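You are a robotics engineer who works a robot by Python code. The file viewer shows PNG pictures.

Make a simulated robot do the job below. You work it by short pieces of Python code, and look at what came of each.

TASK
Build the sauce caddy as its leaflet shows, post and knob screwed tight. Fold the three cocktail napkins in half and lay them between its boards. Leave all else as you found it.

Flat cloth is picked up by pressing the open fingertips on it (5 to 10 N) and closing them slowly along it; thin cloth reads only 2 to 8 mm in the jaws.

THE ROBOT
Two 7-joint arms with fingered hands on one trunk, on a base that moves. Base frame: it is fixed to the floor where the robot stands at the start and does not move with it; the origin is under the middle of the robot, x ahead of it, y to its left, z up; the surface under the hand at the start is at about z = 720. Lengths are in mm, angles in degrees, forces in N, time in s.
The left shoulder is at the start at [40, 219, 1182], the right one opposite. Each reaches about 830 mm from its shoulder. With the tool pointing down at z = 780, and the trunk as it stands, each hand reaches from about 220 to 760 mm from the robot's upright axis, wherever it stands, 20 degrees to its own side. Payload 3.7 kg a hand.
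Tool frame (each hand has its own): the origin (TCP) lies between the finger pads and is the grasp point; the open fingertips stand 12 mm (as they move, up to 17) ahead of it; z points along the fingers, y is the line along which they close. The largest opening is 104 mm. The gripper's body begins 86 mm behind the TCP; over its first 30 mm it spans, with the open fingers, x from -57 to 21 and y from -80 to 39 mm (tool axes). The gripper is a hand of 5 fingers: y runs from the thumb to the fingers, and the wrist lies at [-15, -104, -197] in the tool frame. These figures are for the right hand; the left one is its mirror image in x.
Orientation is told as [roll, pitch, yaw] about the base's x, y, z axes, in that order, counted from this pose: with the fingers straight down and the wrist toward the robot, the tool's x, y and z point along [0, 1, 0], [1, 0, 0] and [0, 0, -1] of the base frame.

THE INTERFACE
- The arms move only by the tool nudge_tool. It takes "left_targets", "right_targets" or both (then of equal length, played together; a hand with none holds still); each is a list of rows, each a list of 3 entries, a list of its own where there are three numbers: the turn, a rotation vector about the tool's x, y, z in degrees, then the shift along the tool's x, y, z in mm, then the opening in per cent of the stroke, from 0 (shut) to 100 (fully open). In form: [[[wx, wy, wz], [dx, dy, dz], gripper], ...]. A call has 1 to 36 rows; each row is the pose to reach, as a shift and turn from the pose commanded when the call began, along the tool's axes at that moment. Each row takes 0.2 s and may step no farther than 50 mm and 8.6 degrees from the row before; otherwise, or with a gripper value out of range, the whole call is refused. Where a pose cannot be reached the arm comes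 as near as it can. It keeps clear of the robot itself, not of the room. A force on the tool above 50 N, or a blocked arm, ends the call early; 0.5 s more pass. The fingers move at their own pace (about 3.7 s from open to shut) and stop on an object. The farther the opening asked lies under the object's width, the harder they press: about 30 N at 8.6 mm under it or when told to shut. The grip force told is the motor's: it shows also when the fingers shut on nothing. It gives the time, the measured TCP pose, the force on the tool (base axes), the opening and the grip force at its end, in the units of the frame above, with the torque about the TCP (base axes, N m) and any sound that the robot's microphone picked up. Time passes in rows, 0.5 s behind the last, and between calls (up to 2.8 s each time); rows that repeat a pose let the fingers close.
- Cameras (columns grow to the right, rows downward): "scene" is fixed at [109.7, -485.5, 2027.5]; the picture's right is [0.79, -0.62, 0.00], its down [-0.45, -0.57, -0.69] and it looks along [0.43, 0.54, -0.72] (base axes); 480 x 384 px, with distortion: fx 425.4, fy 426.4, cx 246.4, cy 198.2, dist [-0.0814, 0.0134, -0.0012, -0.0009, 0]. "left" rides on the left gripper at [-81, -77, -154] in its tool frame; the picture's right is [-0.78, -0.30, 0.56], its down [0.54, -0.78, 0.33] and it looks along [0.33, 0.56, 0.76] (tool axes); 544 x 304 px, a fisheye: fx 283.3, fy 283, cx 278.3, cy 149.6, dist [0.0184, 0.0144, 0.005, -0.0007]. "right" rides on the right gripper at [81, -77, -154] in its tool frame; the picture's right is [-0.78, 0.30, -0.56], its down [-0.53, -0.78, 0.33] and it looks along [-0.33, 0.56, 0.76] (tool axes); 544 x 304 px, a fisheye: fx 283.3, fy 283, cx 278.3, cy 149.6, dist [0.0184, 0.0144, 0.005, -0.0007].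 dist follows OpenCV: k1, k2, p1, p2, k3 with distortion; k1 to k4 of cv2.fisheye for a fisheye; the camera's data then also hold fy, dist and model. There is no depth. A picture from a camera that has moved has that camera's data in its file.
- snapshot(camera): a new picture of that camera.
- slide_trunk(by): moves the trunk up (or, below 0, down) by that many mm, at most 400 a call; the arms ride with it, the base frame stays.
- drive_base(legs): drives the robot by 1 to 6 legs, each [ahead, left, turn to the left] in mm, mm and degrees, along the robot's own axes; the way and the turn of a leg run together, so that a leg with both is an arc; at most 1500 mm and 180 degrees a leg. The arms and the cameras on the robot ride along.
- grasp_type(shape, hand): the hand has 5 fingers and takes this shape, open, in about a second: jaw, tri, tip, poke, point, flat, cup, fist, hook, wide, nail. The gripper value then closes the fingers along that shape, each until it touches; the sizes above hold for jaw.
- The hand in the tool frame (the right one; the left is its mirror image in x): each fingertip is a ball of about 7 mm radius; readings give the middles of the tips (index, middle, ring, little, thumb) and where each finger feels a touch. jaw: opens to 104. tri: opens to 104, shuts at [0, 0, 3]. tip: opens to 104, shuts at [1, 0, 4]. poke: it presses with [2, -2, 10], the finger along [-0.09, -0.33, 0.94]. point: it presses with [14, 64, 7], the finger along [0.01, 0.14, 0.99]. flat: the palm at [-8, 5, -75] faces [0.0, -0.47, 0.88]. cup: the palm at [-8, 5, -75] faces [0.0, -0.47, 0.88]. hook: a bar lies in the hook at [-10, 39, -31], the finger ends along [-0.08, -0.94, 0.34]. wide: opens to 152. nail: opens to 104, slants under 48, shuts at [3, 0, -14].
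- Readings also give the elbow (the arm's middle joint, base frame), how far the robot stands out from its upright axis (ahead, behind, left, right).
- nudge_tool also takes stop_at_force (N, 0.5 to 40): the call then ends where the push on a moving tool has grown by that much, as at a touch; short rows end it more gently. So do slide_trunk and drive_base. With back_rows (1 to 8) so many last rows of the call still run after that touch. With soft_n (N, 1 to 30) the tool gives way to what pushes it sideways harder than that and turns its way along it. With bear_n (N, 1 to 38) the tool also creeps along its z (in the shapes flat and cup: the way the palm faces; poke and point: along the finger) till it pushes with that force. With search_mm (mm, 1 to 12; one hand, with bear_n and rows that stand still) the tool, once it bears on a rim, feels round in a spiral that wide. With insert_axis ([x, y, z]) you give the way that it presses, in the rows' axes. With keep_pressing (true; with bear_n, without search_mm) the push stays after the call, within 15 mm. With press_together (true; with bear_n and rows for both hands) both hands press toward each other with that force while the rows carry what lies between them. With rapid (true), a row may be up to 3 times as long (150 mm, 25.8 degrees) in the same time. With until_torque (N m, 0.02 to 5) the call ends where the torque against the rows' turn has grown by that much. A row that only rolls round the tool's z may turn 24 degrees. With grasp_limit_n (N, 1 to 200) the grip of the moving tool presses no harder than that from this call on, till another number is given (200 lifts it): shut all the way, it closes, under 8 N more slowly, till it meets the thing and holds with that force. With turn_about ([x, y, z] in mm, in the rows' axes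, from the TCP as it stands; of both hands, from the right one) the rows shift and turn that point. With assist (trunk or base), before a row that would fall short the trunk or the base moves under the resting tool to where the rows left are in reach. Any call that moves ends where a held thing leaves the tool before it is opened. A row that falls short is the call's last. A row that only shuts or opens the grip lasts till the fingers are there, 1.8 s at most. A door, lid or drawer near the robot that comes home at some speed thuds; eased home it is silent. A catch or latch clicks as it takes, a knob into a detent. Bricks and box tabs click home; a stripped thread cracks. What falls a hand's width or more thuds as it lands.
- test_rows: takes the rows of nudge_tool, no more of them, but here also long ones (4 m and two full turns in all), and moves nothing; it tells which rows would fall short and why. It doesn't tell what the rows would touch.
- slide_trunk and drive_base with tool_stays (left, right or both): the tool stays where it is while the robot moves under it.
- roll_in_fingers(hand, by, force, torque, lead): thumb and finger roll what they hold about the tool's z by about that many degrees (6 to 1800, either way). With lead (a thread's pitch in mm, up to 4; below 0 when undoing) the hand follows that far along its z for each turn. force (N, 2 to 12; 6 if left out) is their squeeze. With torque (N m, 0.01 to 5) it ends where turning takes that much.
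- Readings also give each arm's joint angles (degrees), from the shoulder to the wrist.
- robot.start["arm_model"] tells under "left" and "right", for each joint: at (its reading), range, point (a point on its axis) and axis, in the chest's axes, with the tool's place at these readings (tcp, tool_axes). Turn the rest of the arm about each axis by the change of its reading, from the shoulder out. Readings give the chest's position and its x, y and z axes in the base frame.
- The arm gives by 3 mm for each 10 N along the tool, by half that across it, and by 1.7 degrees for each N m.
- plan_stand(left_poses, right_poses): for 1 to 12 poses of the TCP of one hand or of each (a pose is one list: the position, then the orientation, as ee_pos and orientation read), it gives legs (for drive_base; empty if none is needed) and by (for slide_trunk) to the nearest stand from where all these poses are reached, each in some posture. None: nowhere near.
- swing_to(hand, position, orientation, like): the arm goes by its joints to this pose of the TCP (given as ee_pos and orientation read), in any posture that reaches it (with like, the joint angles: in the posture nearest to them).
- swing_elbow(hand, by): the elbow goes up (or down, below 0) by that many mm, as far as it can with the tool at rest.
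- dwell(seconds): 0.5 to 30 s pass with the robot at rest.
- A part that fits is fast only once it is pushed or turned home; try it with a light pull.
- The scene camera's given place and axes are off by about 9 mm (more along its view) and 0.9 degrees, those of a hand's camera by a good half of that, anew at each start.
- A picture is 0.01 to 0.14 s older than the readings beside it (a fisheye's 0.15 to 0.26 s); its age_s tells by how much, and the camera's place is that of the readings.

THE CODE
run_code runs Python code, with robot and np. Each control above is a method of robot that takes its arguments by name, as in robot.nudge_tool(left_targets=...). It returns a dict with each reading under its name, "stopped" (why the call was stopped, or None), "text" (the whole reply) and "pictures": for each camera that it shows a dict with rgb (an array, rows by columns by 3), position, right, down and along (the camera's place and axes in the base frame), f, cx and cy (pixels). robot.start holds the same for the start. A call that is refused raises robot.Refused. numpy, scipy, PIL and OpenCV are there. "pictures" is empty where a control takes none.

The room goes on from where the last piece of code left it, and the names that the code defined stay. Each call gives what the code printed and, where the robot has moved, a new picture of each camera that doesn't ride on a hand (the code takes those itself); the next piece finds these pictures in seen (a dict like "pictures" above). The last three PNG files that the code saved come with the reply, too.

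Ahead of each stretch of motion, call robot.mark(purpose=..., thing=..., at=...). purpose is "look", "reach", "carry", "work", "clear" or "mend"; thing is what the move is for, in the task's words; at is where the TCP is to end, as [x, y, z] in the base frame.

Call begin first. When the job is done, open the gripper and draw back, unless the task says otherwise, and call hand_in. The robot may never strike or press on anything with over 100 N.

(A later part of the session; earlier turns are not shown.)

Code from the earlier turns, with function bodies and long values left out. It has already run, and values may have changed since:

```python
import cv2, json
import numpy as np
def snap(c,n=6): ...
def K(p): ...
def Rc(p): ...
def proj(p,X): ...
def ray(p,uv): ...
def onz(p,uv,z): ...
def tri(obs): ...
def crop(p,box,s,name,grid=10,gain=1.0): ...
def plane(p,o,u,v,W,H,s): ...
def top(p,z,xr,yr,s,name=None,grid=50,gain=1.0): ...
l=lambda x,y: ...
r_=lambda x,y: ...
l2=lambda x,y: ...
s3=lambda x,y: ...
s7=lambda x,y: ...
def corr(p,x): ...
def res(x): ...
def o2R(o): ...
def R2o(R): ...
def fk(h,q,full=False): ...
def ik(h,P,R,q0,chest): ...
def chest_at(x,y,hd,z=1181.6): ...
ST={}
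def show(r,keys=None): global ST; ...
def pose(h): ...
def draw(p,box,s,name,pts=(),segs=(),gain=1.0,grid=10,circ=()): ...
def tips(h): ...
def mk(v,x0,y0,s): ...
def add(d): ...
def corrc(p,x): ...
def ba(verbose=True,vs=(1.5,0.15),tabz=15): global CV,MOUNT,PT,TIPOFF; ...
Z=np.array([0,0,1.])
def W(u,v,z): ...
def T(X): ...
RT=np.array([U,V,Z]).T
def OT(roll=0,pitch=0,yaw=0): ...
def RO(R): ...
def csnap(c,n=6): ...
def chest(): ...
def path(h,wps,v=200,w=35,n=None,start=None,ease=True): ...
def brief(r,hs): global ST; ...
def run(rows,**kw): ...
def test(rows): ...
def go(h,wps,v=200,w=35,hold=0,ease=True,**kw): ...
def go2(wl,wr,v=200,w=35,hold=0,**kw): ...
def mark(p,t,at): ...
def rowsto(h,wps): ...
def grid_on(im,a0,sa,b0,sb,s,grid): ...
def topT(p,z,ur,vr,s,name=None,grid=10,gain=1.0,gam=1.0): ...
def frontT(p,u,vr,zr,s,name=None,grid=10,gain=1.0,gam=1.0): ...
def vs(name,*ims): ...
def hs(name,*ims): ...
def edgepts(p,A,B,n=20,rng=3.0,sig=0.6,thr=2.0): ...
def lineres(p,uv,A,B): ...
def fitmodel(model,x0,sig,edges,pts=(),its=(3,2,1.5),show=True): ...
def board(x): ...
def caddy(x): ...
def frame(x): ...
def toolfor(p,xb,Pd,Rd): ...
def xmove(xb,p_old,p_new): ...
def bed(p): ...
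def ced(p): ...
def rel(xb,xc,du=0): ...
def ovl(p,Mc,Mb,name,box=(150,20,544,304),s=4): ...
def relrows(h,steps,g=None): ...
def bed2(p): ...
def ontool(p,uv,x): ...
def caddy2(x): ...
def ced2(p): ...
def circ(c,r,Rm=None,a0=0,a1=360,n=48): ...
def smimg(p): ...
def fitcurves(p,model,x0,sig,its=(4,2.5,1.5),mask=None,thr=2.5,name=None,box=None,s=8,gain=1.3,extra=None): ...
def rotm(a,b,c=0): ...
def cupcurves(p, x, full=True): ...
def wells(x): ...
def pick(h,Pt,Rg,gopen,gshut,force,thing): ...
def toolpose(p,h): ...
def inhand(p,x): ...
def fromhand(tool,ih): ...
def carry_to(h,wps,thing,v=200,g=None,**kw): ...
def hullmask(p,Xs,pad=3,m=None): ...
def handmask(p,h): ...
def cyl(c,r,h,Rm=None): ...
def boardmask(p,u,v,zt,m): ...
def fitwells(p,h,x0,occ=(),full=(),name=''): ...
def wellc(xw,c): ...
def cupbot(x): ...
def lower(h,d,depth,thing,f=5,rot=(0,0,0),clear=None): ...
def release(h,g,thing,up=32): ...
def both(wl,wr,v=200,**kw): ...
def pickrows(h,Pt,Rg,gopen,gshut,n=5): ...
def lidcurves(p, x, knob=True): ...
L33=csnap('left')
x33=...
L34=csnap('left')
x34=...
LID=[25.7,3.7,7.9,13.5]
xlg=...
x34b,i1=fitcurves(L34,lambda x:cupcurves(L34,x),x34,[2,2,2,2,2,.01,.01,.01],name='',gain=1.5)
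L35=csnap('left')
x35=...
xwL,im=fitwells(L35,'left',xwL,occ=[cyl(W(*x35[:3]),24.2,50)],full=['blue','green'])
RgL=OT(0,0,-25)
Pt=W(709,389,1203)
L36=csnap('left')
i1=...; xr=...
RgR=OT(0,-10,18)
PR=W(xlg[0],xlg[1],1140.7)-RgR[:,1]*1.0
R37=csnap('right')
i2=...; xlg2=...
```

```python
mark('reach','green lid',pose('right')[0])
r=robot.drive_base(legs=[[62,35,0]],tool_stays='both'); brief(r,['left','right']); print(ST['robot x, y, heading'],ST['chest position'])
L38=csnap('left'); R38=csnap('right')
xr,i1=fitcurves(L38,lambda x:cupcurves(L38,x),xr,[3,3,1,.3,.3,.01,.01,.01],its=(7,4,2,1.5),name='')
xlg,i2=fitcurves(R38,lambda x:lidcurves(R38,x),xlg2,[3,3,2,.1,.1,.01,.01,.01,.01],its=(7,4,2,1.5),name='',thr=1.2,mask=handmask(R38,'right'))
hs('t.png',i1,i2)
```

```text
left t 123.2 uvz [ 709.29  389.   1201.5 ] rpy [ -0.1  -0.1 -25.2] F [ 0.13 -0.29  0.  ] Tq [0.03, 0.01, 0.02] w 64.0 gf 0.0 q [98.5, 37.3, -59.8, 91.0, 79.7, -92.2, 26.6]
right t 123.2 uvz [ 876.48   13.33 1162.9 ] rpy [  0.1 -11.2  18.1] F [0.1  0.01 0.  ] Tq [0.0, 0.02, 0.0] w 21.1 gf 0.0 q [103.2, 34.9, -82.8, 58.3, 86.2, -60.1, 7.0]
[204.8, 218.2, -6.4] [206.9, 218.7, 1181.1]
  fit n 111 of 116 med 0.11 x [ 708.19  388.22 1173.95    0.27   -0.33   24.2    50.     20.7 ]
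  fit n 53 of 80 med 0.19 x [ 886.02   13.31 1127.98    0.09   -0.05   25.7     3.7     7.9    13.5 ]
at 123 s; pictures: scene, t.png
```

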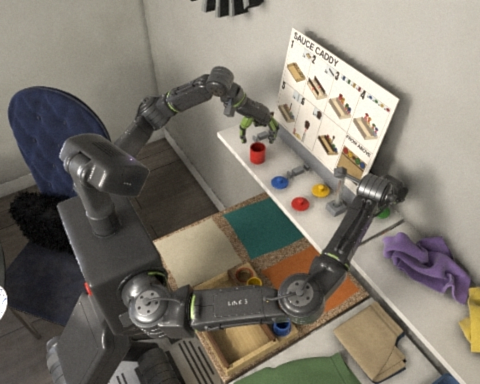

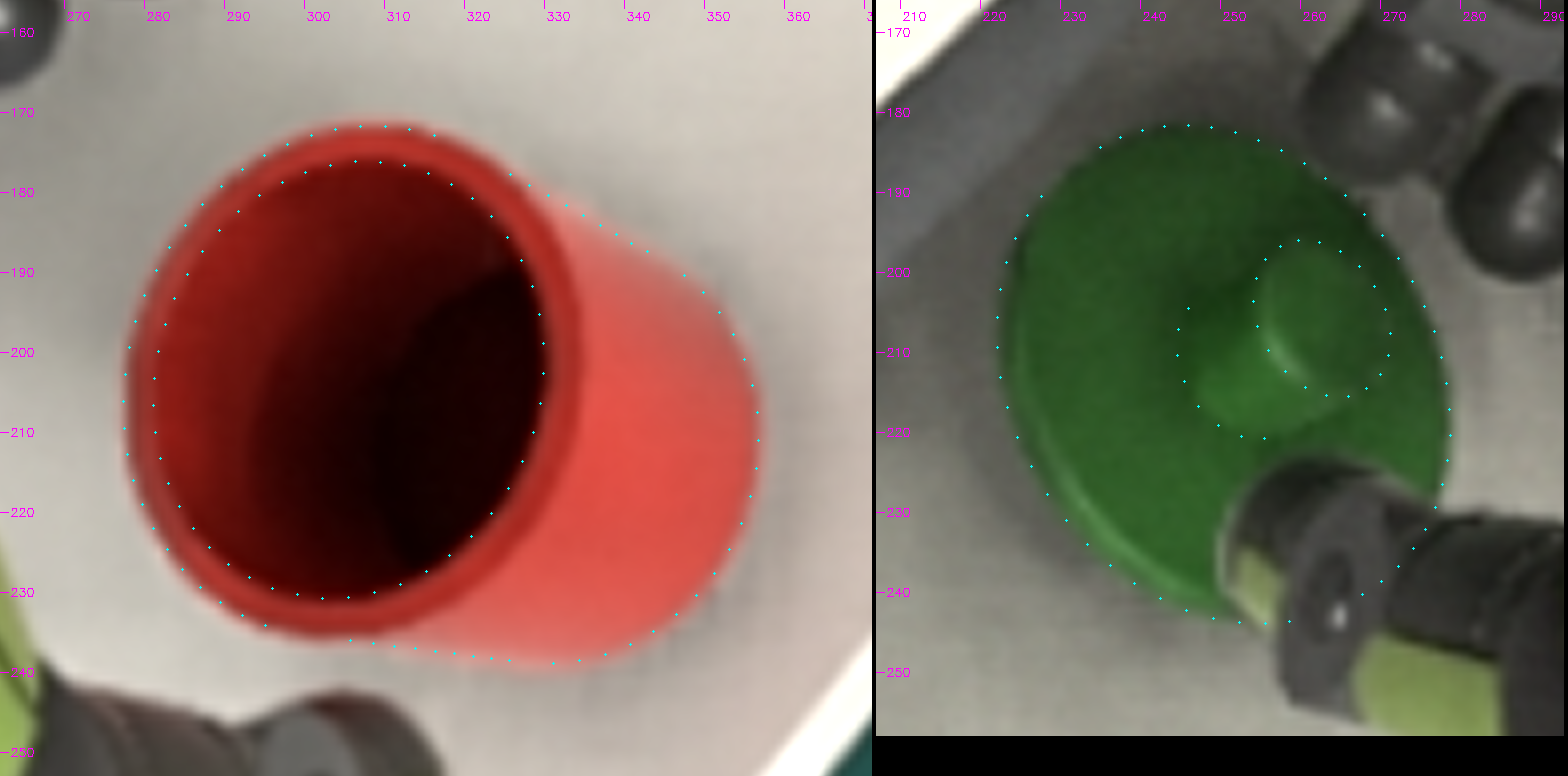

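```python
PL=W(xr[0],xr[1],1170)+RgL[:,1]*2; mark('reach','red cup',PL)
run({'left':pickrows('left',PL,RgL,62,30)},grasp_limit_n=12)
L39=csnap('left')
xr2,i1=fitcurves(L39,lambda x:cupcurves(L39,x),xr,[2,2,2,2,2,.01,.01,.01],name=''); ihr=inhand(L39,xr2); print(ihr)
PR=W(xlg[0],xlg[1],1140.7)-RgR[:,1]*0.5
mark('reach','green lid',PR)
go('right',[(PR+W(-1.5,0,13),RgR,21),(PR,RgR,21)],v=60,stop_at_force=2.5)
R39=csnap('right')
if not ST['stopped']:
    run({'right':[[[0,0,0],[0,0,0],0]]*2},grasp_limit_n=8); print(ST['right_fingertips'])
R40=csnap('right')
hs('r.png',draw(R39,(200,140,330,280),6,None,gain=1.6),draw(R40,(200,140,330,280),6,None,gain=1.6,pts=tips('right')))
```

```text
>> left_mean force: [-0.26, -0.06, 0.04]
>> left_touch: [[-8.2, 22.1, 3.5], [7.3, 23.2, 4.0], -, -, [0.7, -25.1, 2.8]]
>> right_mean force: [0.21, 0.05, 0.06]
>> left joints allow a turn about the tool's z of: [90.0, -130.0]
left t 126.0 uvz [ 709.98  387.37 1170.2 ] rpy [ -0.1  -0.1 -25.1] F [-0.29 -0.13  0.1 ] Tq [0.0, -0.03, 0.01] w 41.6 gf 12.3 q [94.6, 38.8, -60.5, 94.7, 77.6, -89.5, 28.0]
  fit n 102 of 116 med 0.31 x [ 707.63  387.53 1174.62    0.87   -0.07   24.19   50.     20.71]
(array([-0.86, -2.19, -4.42]), array([-0.02,  0.01, -1.  ]))
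>> left_touch: [[-8.2, 22.7, 4.9], [7.0, 23.1, 3.9], -, -, [0.9, -25.2, 2.8]]
>> right_touch: [-, -, -, -, [3.2, -21.2, 12.5]]
>> right joints allow a turn about the tool's z of: [90.0, -30.0]
>> stopped in row 5 (right hand): the force on the tool changed by as much as was asked; the commanded pose now lies on the row's line, as far along as the tool got
right t 127.8 uvz [ 885.43   13.36 1144.1 ] rpy [ -0.  -10.2  18.1] F [ 0.41 -0.05  0.9 ] Tq [0.0, 0.06, 0.01] w 19.2 gf 0.0 q [101.3, 33.1, -82.6, 55.0, 86.1, -59.4, 5.1]
at 128 s; pictures: scene, r.png
```

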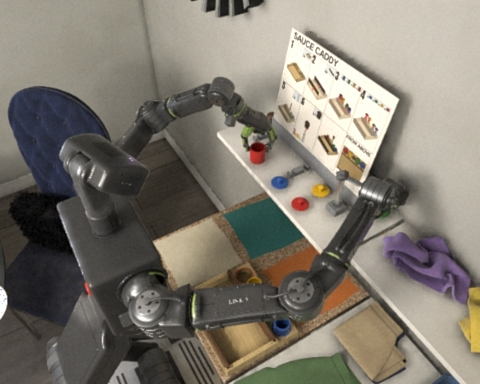

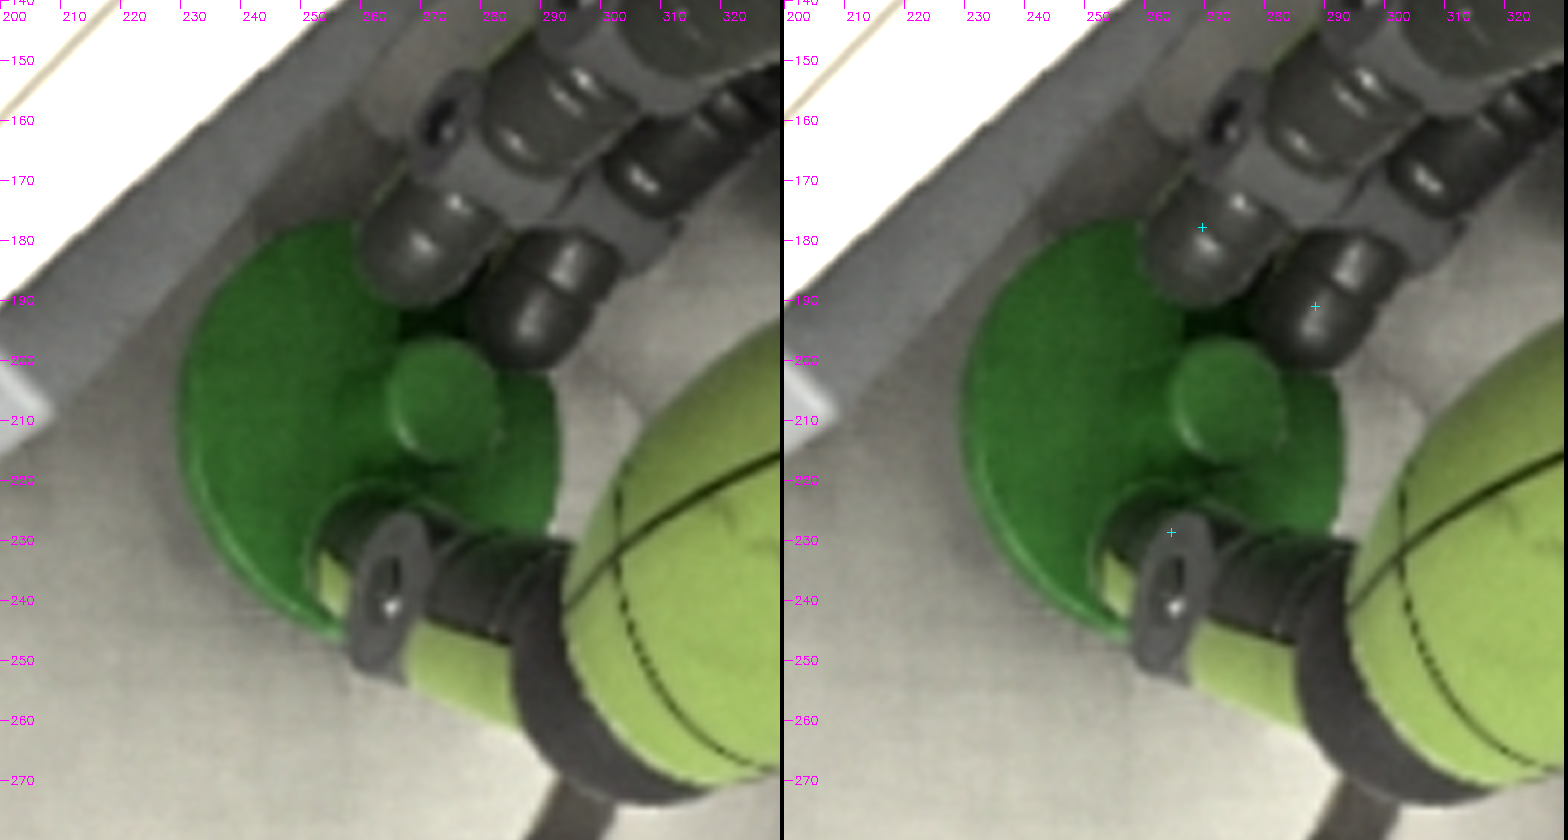

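```python
P,R=pose('right'); c=P+R@[3.2,-21.2,12.5]; Rn=OT(0,-2,18); yh=OT(0,0,18)[:,1]
Pt=c-9*yh-Rn@[3.2,-21.2,12.5]+Z*0.2; print(T(Pt))
mark('reach','green lid',Pt)
Rm_=OT(0,-7,18); Pm=c-5.5*yh-Rm_@[3.2,-21.2,12.5]
rows=path('right',[(Pm,Rm_,20),(Pt,Rn,20)],n=5)
run({'right':rows},grasp_limit_n=8,stop_at_force=6)
R41=csnap('right')
if not ST['stopped']:
    run({'right':[[[0,0,0],[0,0,0],0]]*2}); print(ST['right_fingertips'])
R42=csnap('right')
hs('r.png',draw(R41,(200,140,330,280),6,None,gain=1.6),draw(R42,(200,140,330,280),6,None,gain=1.6,pts=tips('right')))
```

```text
[ 878.87   11.19 1141.48]
>> left_touch: [[-8.5, 23.4, 3.8], [6.6, 23.5, 4.0], -, -, [0.5, -24.7, 3.2]]
>> right joints allow a turn about the tool's z of: [70.0, -20.0]
right t 129.4 uvz [ 879.25   11.13 1141.4 ] rpy [ 0.1 -1.8 18.1] F [0.19 0.12 0.3 ] Tq [-0.02, 0.04, 0.0] w 18.9 gf 0.1 q [103.1, 26.7, -82.7, 43.2, 89.0, -68.6, -0.8]
>> left_mean force: [0.02, -0.03, -0.01]
>> left_touch: [[-8.2, 23.3, 4.5], [6.7, 23.0, 3.9], -, -, [1.8, -24.9, 3.0]]
>> right_mean force: [0.19, -0.12, 0.15]
>> right_touch: [[4.3, 6.6, 3.8], [-6.4, 6.4, 3.2], -, -, [0.0, -7.6, 2.6]]
>> right joints allow a turn about the tool's z of: [70.0, -20.0]
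right t 131.3 uvz [ 879.48    9.95 1141.2 ] rpy [-0.  -1.8 18.1] F [0.2  0.02 0.  ] Tq [0.0, 0.04, 0.0] w 10.9 gf 7.8 q [103.0, 26.8, -82.6, 43.4, 89.0, -68.5, -0.8]
[[9.0, 10.0, 4.2], [-9.2, 11.6, 3.6], [-25.3, -6.3, -64.2], [-35.9, -7.3, -70.5], [0.5, -12.6, 2.0]]
at 131 s; pictures: scene, r.png
```

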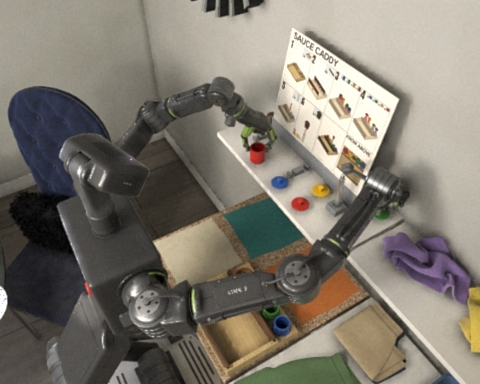

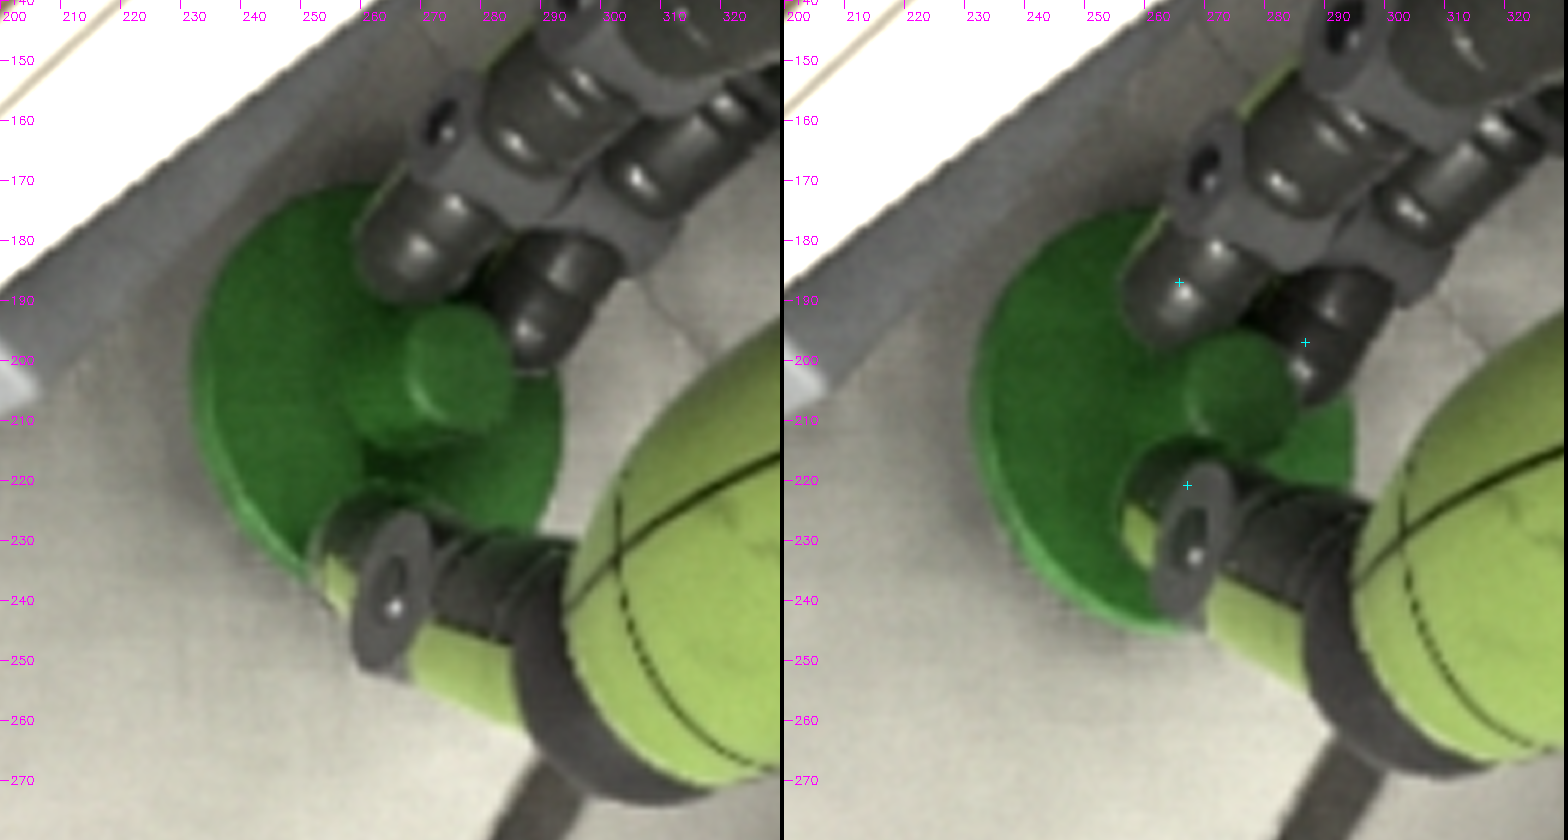

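```python
xlg3,i2=fitcurves(R42,lambda x:lidcurves(R42,x),np.r_[879,10,1128,0,0,LID],[3,3,1,3,3,.01,.01,.01,.01],its=(5,3,1.5),name='',thr=1.2,mask=handmask(R42,'right'))
ihlg=inhand(R42,xlg3); print(ihlg)
P,R=pose('left'); p=T(P); Rn=OT(0,0,-40); Pr,Rr=pose('right'); pr=T(Pr)
Pt=W(573,248,812)-Rn@ihr[0]
mark('carry','red cup',Pt)
both([(W(p[0]-2,p[1],1188),R,30),(W(670,385,1200),R,30),(W(580,375,1185),OT(0,0,-28),30),(W(560,310,1020),OT(0,0,-36),30),(Pt+W(-3,8,40),Rn,30),(Pt,Rn,30)],
     [(W(pr[0]-6,pr[1]-2,1158),Rr,0),(W(780,0,1168),Rr,0),(W(600,-20,1165),OT(0,-2,20),0),(W(570,-10,1050),OT(0,-2,22),0),(W(570,40,870),OT(0,-2,25),0)])
L43=csnap('left'); R43=csnap('right')
x43,i3=fitcurves(L43,lambda x:cupcurves(L43,x),np.r_[fromhand(L43['tool'],ihr),24.2,50,20.7],[2,2,2,2,2,.01,.01,.01],name='')
xwL,im=fitwells(L43,'left',xwL,occ=[cyl(W(*x43[:3]),24.2,50)],full=['blue','green','yellow']); vs('t.png',im)
d=wellc(xwL,'red')-cupbot(x43); print(wellc(xwL,'red'),cupbot(x43),d)
topT(L43,xwL[2],(520,640),(160,320),8,'t2.png',gam=0.7,grid=10)
draw(R43,(0,0,544,304),3,'r.png',grid=20,gain=1.3,pts=tips('right'))
```

```text
fit n 15 of 80 med 0.27 x [ 881.22    8.83 1127.74   -8.11    0.83   25.7     3.7     7.9    13.5 ]
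(array([-1.61,  0.87, 13.5 ]), array([ 0.13,  0.09, -0.99]))
>> left_touch: [[-8.1, 23.2, 3.6], [7.4, 23.3, 3.7], -, -, [0.5, -25.5, 3.0]]
>> right_touch: [[4.9, 7.1, 3.8], [-5.5, 7.8, 4.0], -, -, [0.0, -5.4, 2.9]]
>> left joints allow a turn about the tool's z of: [210.0, -70.0]
>> right joints allow a turn about the tool's z of: [110.0, -220.0]
left t 136.0 uvz [576.33 247.88 807.3 ] rpy [ -0.1   0.  -39.9] F [-0.09 -0.11 -0.3 ] Tq [0.0, -0.01, 0.01] w 41.6 gf 12.2 q [54.8, 32.4, -85.7, 114.8, 30.1, -62.1, 48.6]
right t 136.0 uvz [570.4   40.73 870.6 ] rpy [ 0.  -1.7 24.6] F [ 0.11 -0.09  0.  ] Tq [0.01, 0.03, 0.0] w 10.9 gf 8.1 q [76.8, 69.4, -102.4, 132.2, 36.0, -49.4, 57.9]
  fit n 94 of 116 med 0.29 x [573.87 248.73 812.04   0.1    0.73  24.2   50.    20.7 ]
  fit n 60 of 212 med 0.17 x [575.76 133.17 750.9    0.35]
[575.04 249.17 750.9 ] [573.23 248.82 762.04] [  1.81   0.35 -11.15]
at 136 s; pictures: scene, t.png, t2.png, r.png
```

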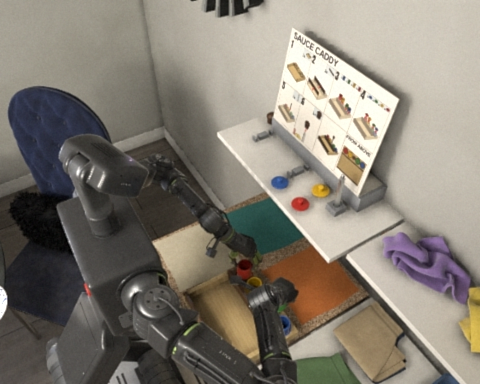

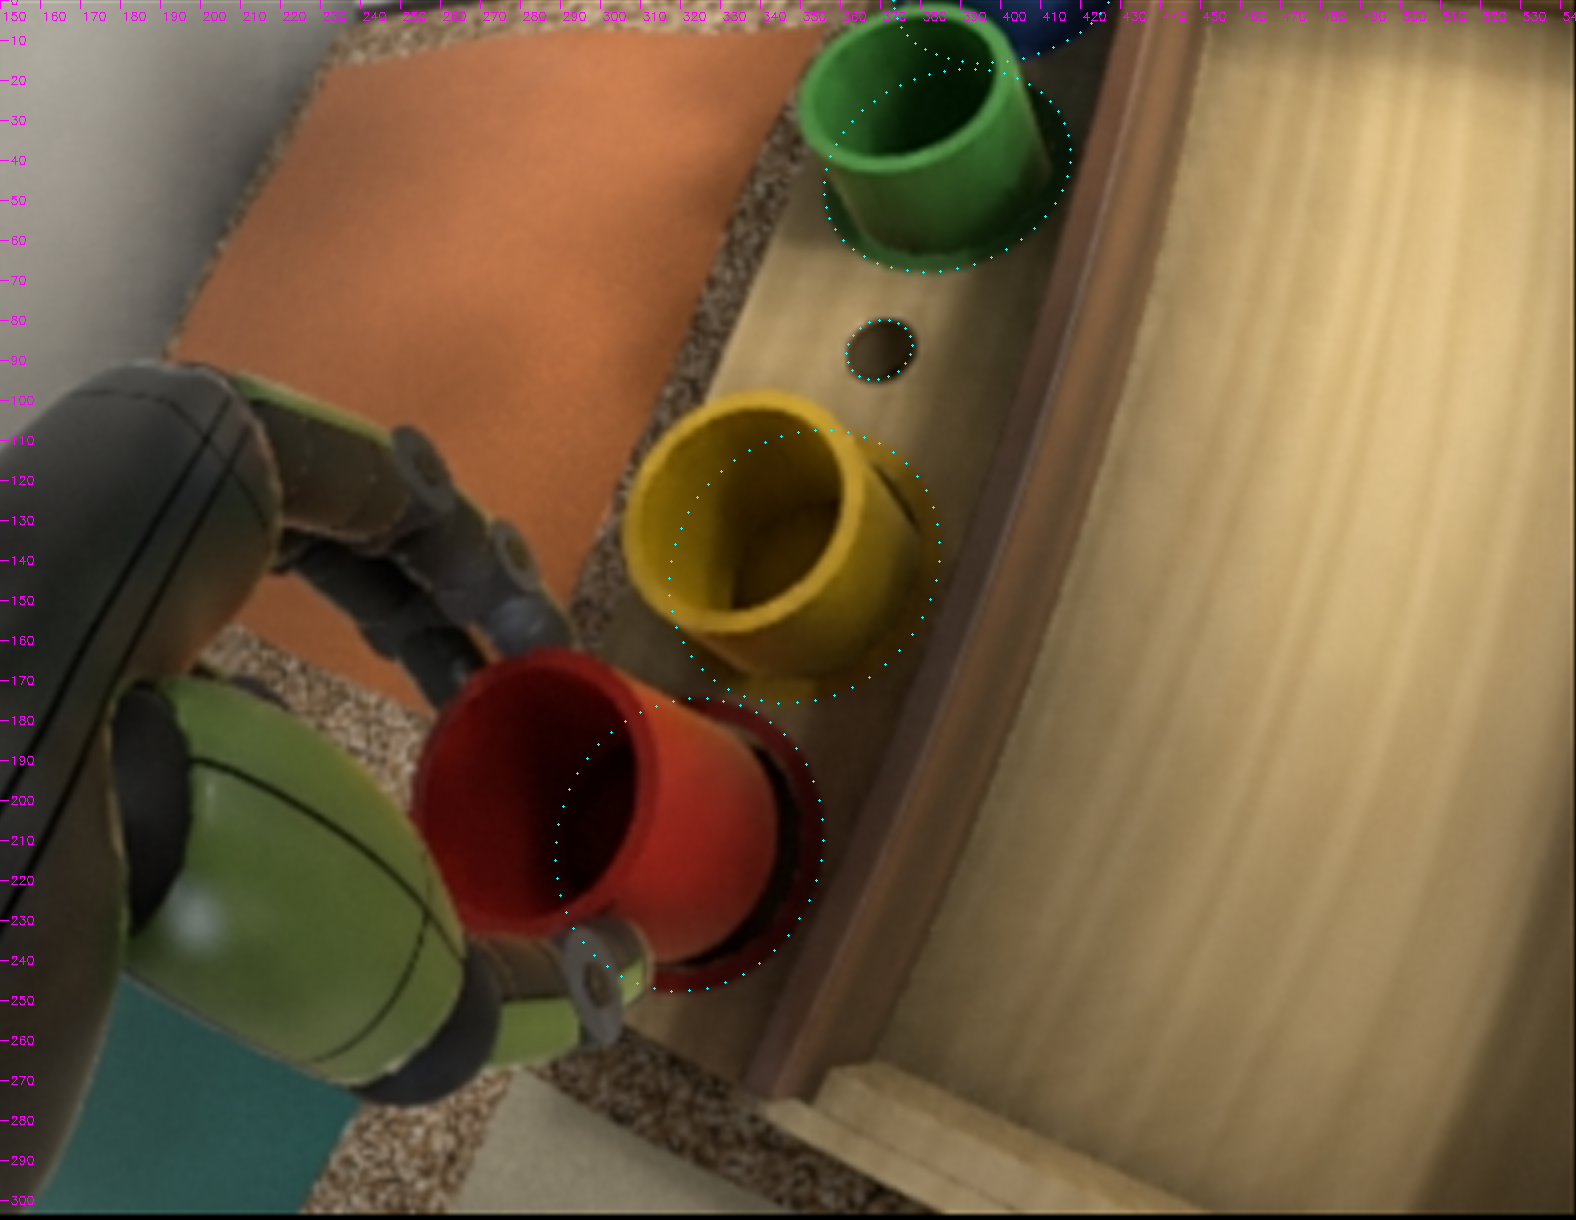

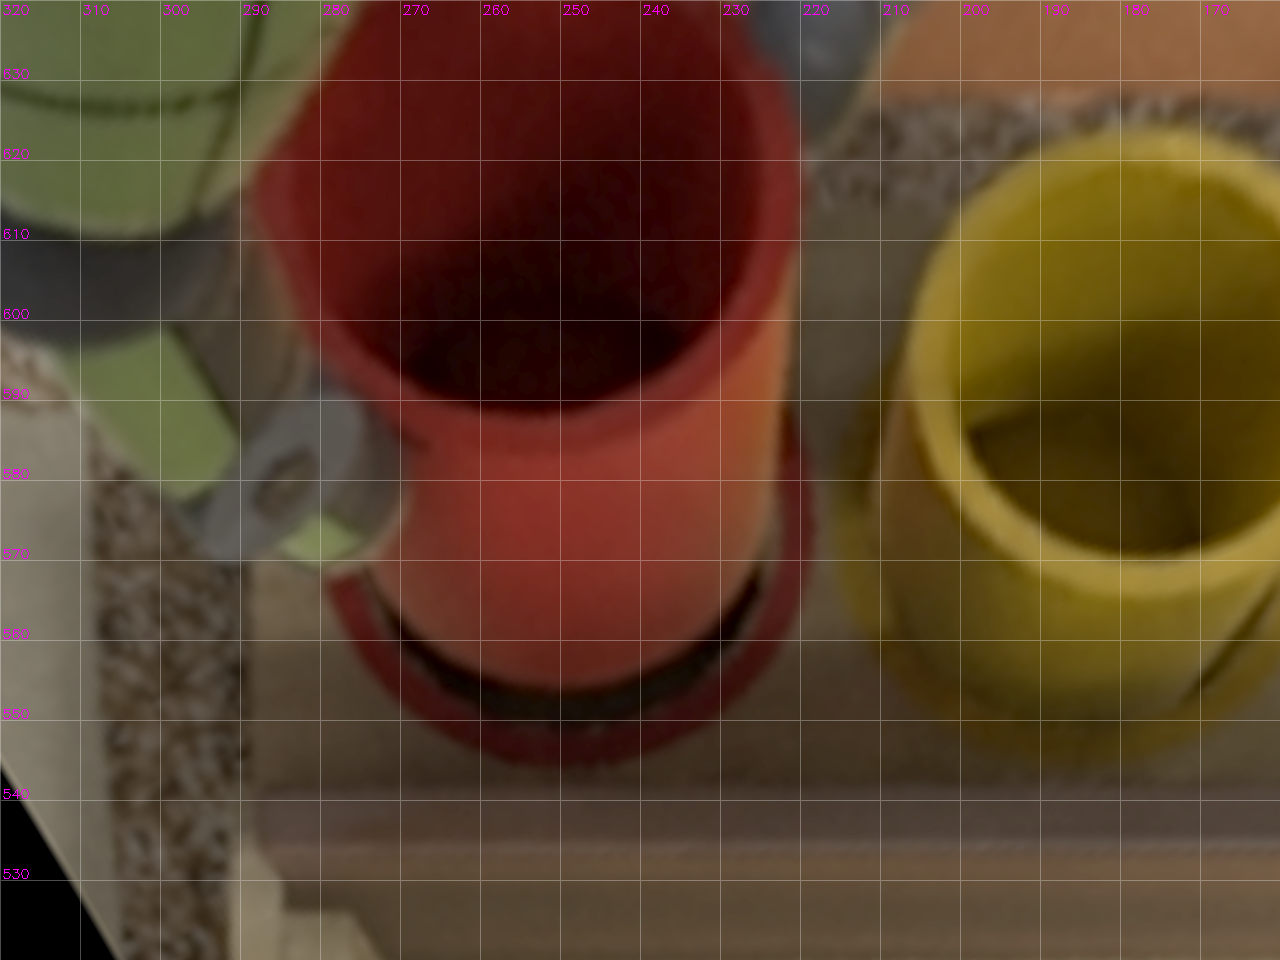

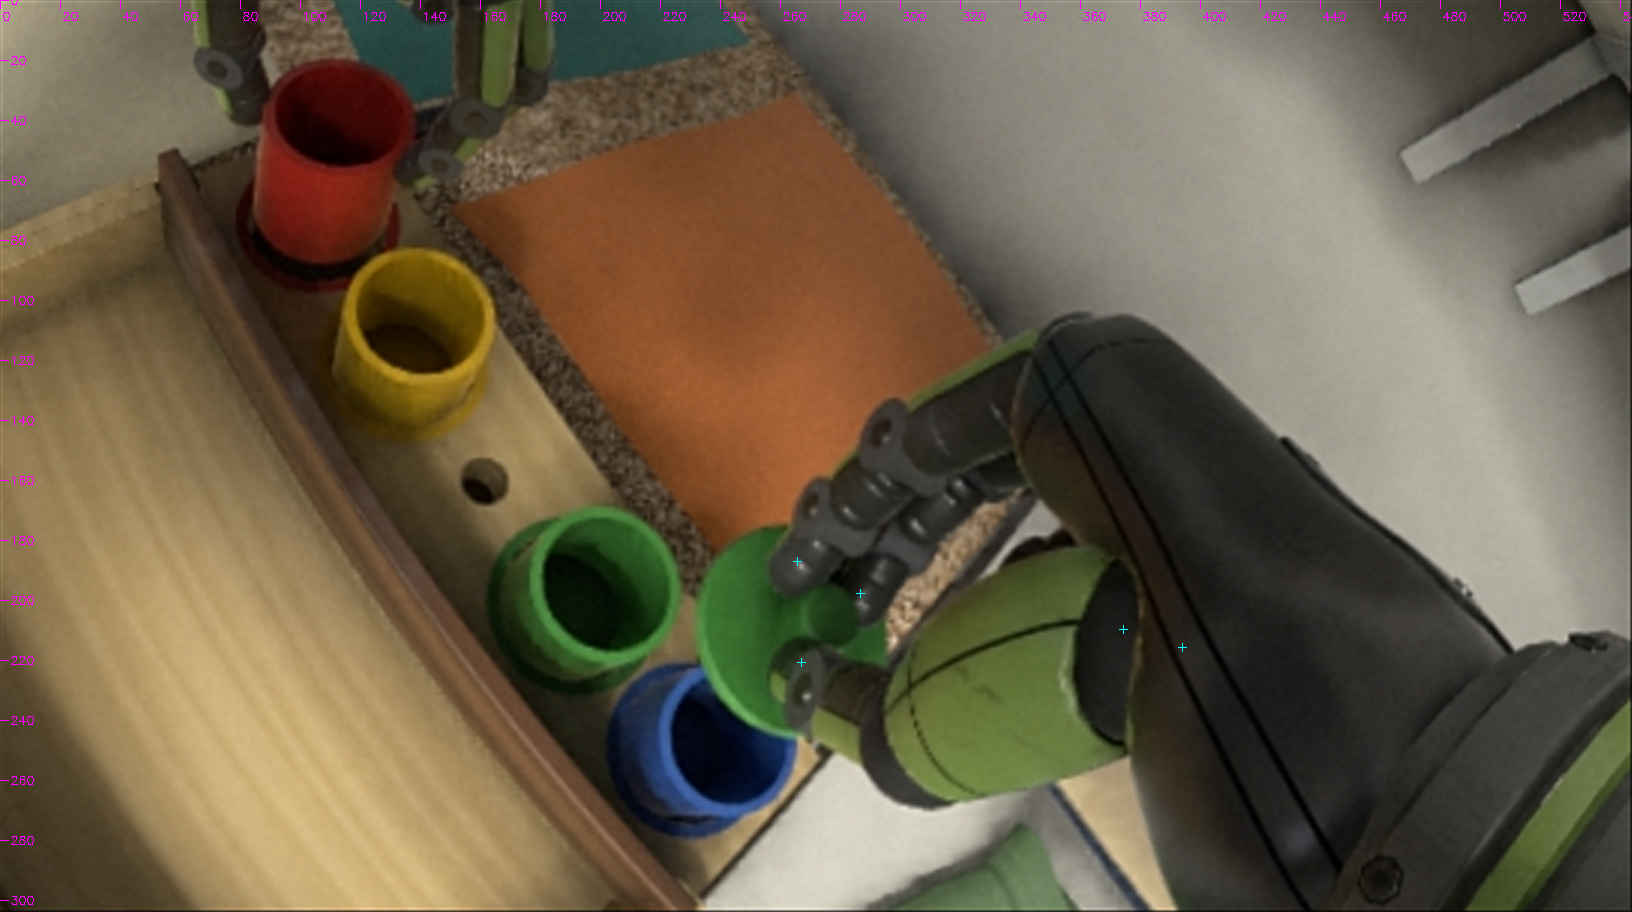

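```python
lower('left',[d[0]-0.9,d[1]-0.4,0],29,'red cup',clear=9)
L44=csnap('left'); R44=csnap('right')
x44,i1=fitcurves(L44,lambda x:cupcurves(L44,x)[:2],np.r_[fromhand(L44['tool'],inhand(L43,x43)),24.2,50,20.7],[2,2,2,1,1,.01,.01,.01],name='')
topT(L44,xwL[2],(530,610),(180,300),12,'t.png',gam=0.6,grid=5)
draw(R44,(40,0,340,290),5,'r.png',grid=20,gain=1.5)
```

```text
>> left_touch: [[-8.2, 21.7, 4.1], [7.1, 21.5, 4.1], -, -, [0.8, -25.2, 3.1]]
>> right_touch: [[5.4, 7.7, 4.5], [-7.0, 7.5, 4.0], -, -, [0.1, -6.5, 3.4]]
>> left joints allow a turn about the tool's z of: [200.0, -80.0]
>> stopped in row 8 (left hand): the force on the tool changed by as much as was asked; the commanded pose now lies on the row's line, as far along as the tool got
left t 138.3 uvz [576.42 247.09 779.7 ] rpy [  0.    0.  -39.9] F [-0.97 -0.31  1.7 ] Tq [0.02, 0.01, 0.0] w 41.6 gf 11.5 q [51.9, 31.6, -86.6, 111.3, 27.0, -59.0, 48.1]
  fit n 66 of 78 med 0.17 x [572.99 248.28 785.6    0.24   0.81  24.2   50.    20.7 ]
at 138 s; pictures: scene, t.png, r.png
```

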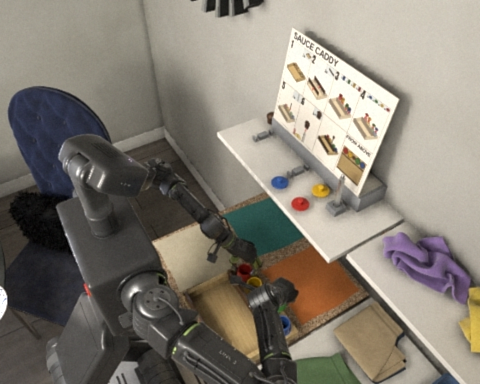

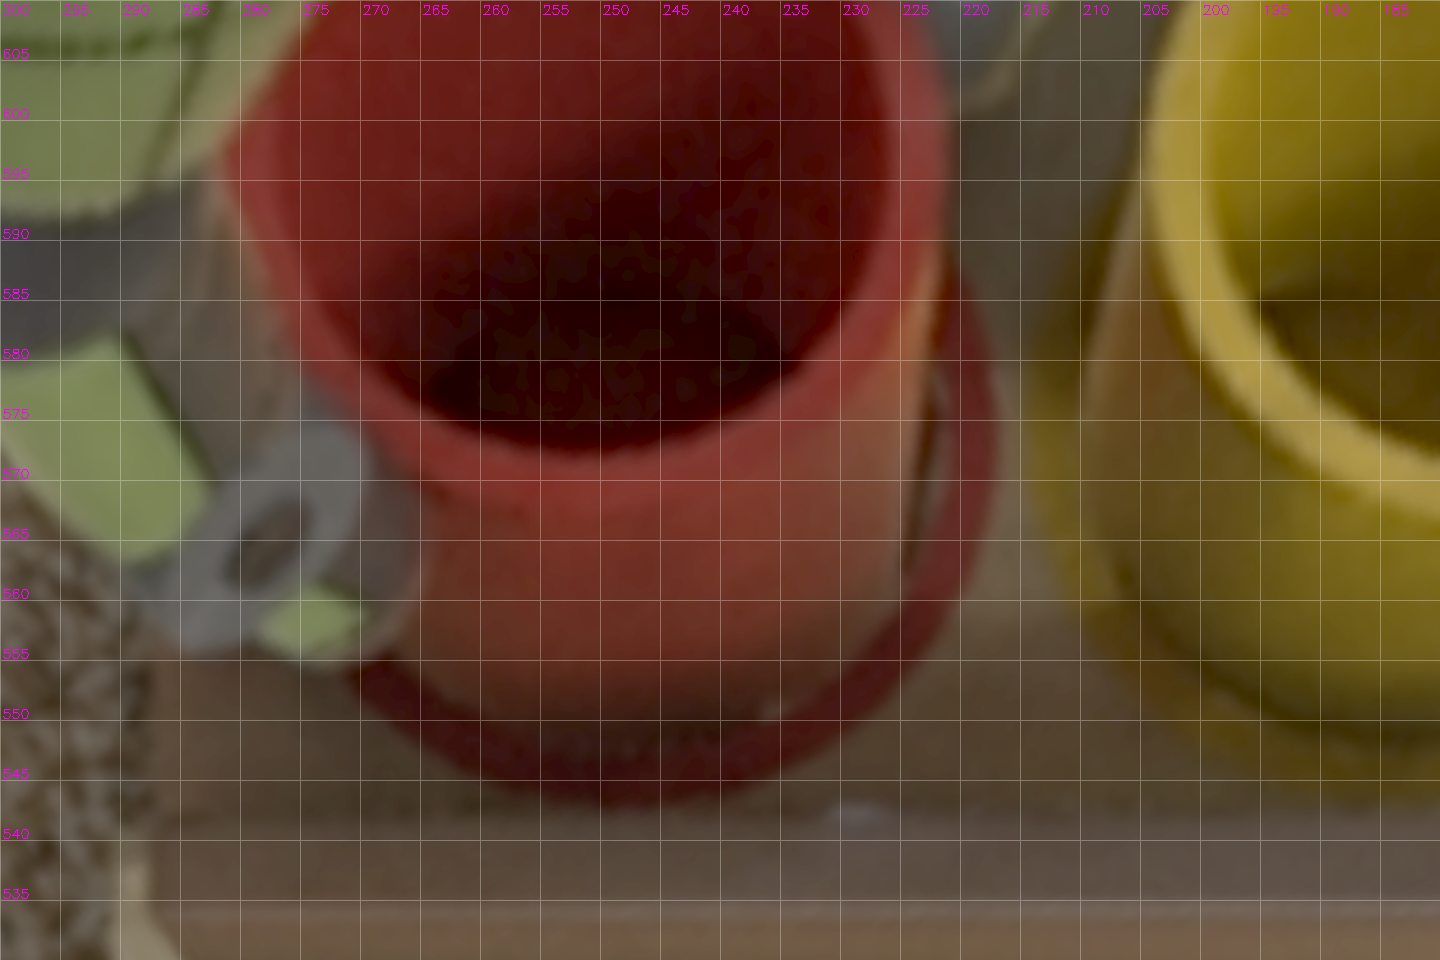

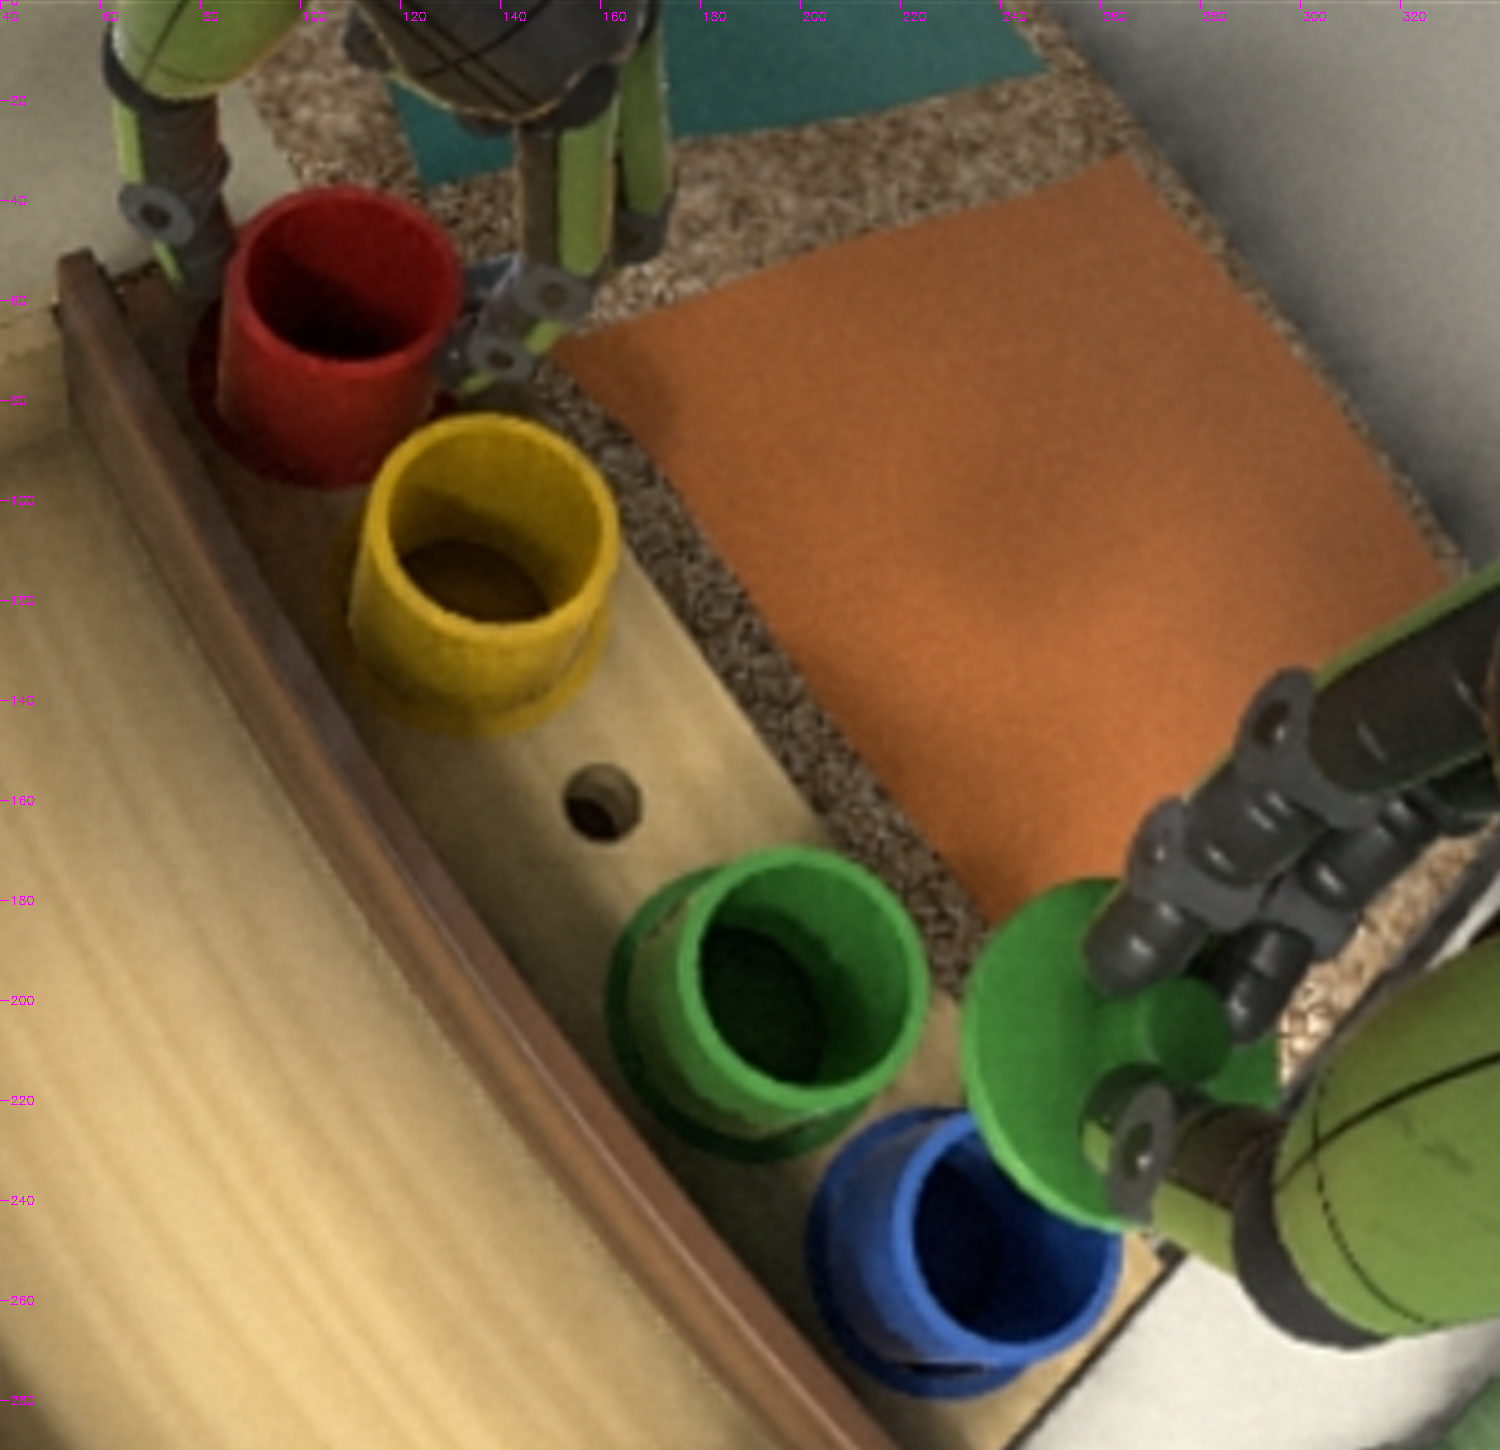

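```python
def fingermask(p,h,rad=11):
    m=np.zeros(p['rgb'].shape[:2],np.uint8); P,R=p['tool']; sx=1 if h=='left' else -1
    t=p['tips']; segs=[]
    for i in(0,1):
        segs+=[(t[i]+[0,0,1],t[i]+[0,9,-13]),(t[i]+[0,9,-13],t[i]+[0,22,-30])]
    segs+=[(t[4]+[0,0,3],t[4]+[0,-13,-16]),(t[4]+[0,-13,-16],t[4]+[0,-22,-34])]
    for k,(a,b) in enumerate(segs):
        u=proj(p,[P+R@a,P+R@b]); cv2.line(m,tuple(np.round(u[0]).astype(int)),tuple(np.round(u[1]).astype(int)),1,int(2*rad+(0,4,0,4,4,10)[k]))
    f=lambda a:np.array([[x if h=='left' else 556-x,y+(0 if h=='left' else 12)] for x,y in a],float)
    cv2.fillPoly(m,[f([(0,185),(45,190),(175,84),(212,88),(226,120),(222,165),(250,185),(268,220),(268,250),(225,265),(182,250),(160,310),(0,310)]).astype(np.int32)],1)
    return m
def fitlid(p,h,x0,tilt=4,pos=2,its=(4,2.5,1.5)):
    return fitcurves(p,lambda x:lidcurves(p,x)[:3],np.r_[x0[:5],LID],[pos,pos,1,tilt,tilt,.01,.01,.01,.01],its=its,name='',thr=1.0,mask=fingermask(p,h),gain=1.5)
def fitrim(p,h,x0,occ=(),its=(4,2.5,1.5)):
    m=hullmask(p,list(occ),2,fingermask(p,h))
    def mod(x):
        c=W(*x[:3]); d=RT.T@(p['position']-c); az=np.degrees(np.arctan2(d[1],d[0])); return [circ(c,20.9),circ(c,24.5,None,az+90,az+270,24)]
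    return fitcurves(p,mod,x0,[3,3,1.0],its=its,mask=m,name='',gain=1.5)
P,R=R44['tool']
xl,i1=fitlid(R44,'right',np.r_[T(P+R@[-1,0,13.3]),0,0]); ihl=inhand(R44,xl); print(ihl)
xwR,im=fitwells(R44,'right',[571.5,124,752,0.1],full=['blue','green','yellow','red'],occ=[cyl(W(*xl[:3]),26,4)])
RIMR={}; ims=[]
for c in ['green','yellow','blue']:
    RIMR[c],i=fitrim(R44,'right',wellc(xwR,c)+[0,0,32],occ=[cyl(W(*xl[:3]),26,4)]); ims.append(i)
hs('t.png',i1,*ims[:2])
```

```text
fit n 33 of 72 med 0.23 x [569.86  38.74 858.78  -2.38  -1.6   25.7    3.7    7.9   13.5 ]
(array([-1.36, -1.7 , 11.58]), array([ 0.05,  0.02, -1.  ]))
  fit n 45 of 212 med 0.19 x [570.53 124.15 752.73  -0.14]
  fit n 72 of 72 med 0.11 x [570.34  72.58 785.39]
  fit n 72 of 72 med 0.12 x [570.42 175.79 786.04]
  fit n 40 of 72 med 0.10 x [571.05   9.91 784.31]
at 138 s; pictures: t.png
```

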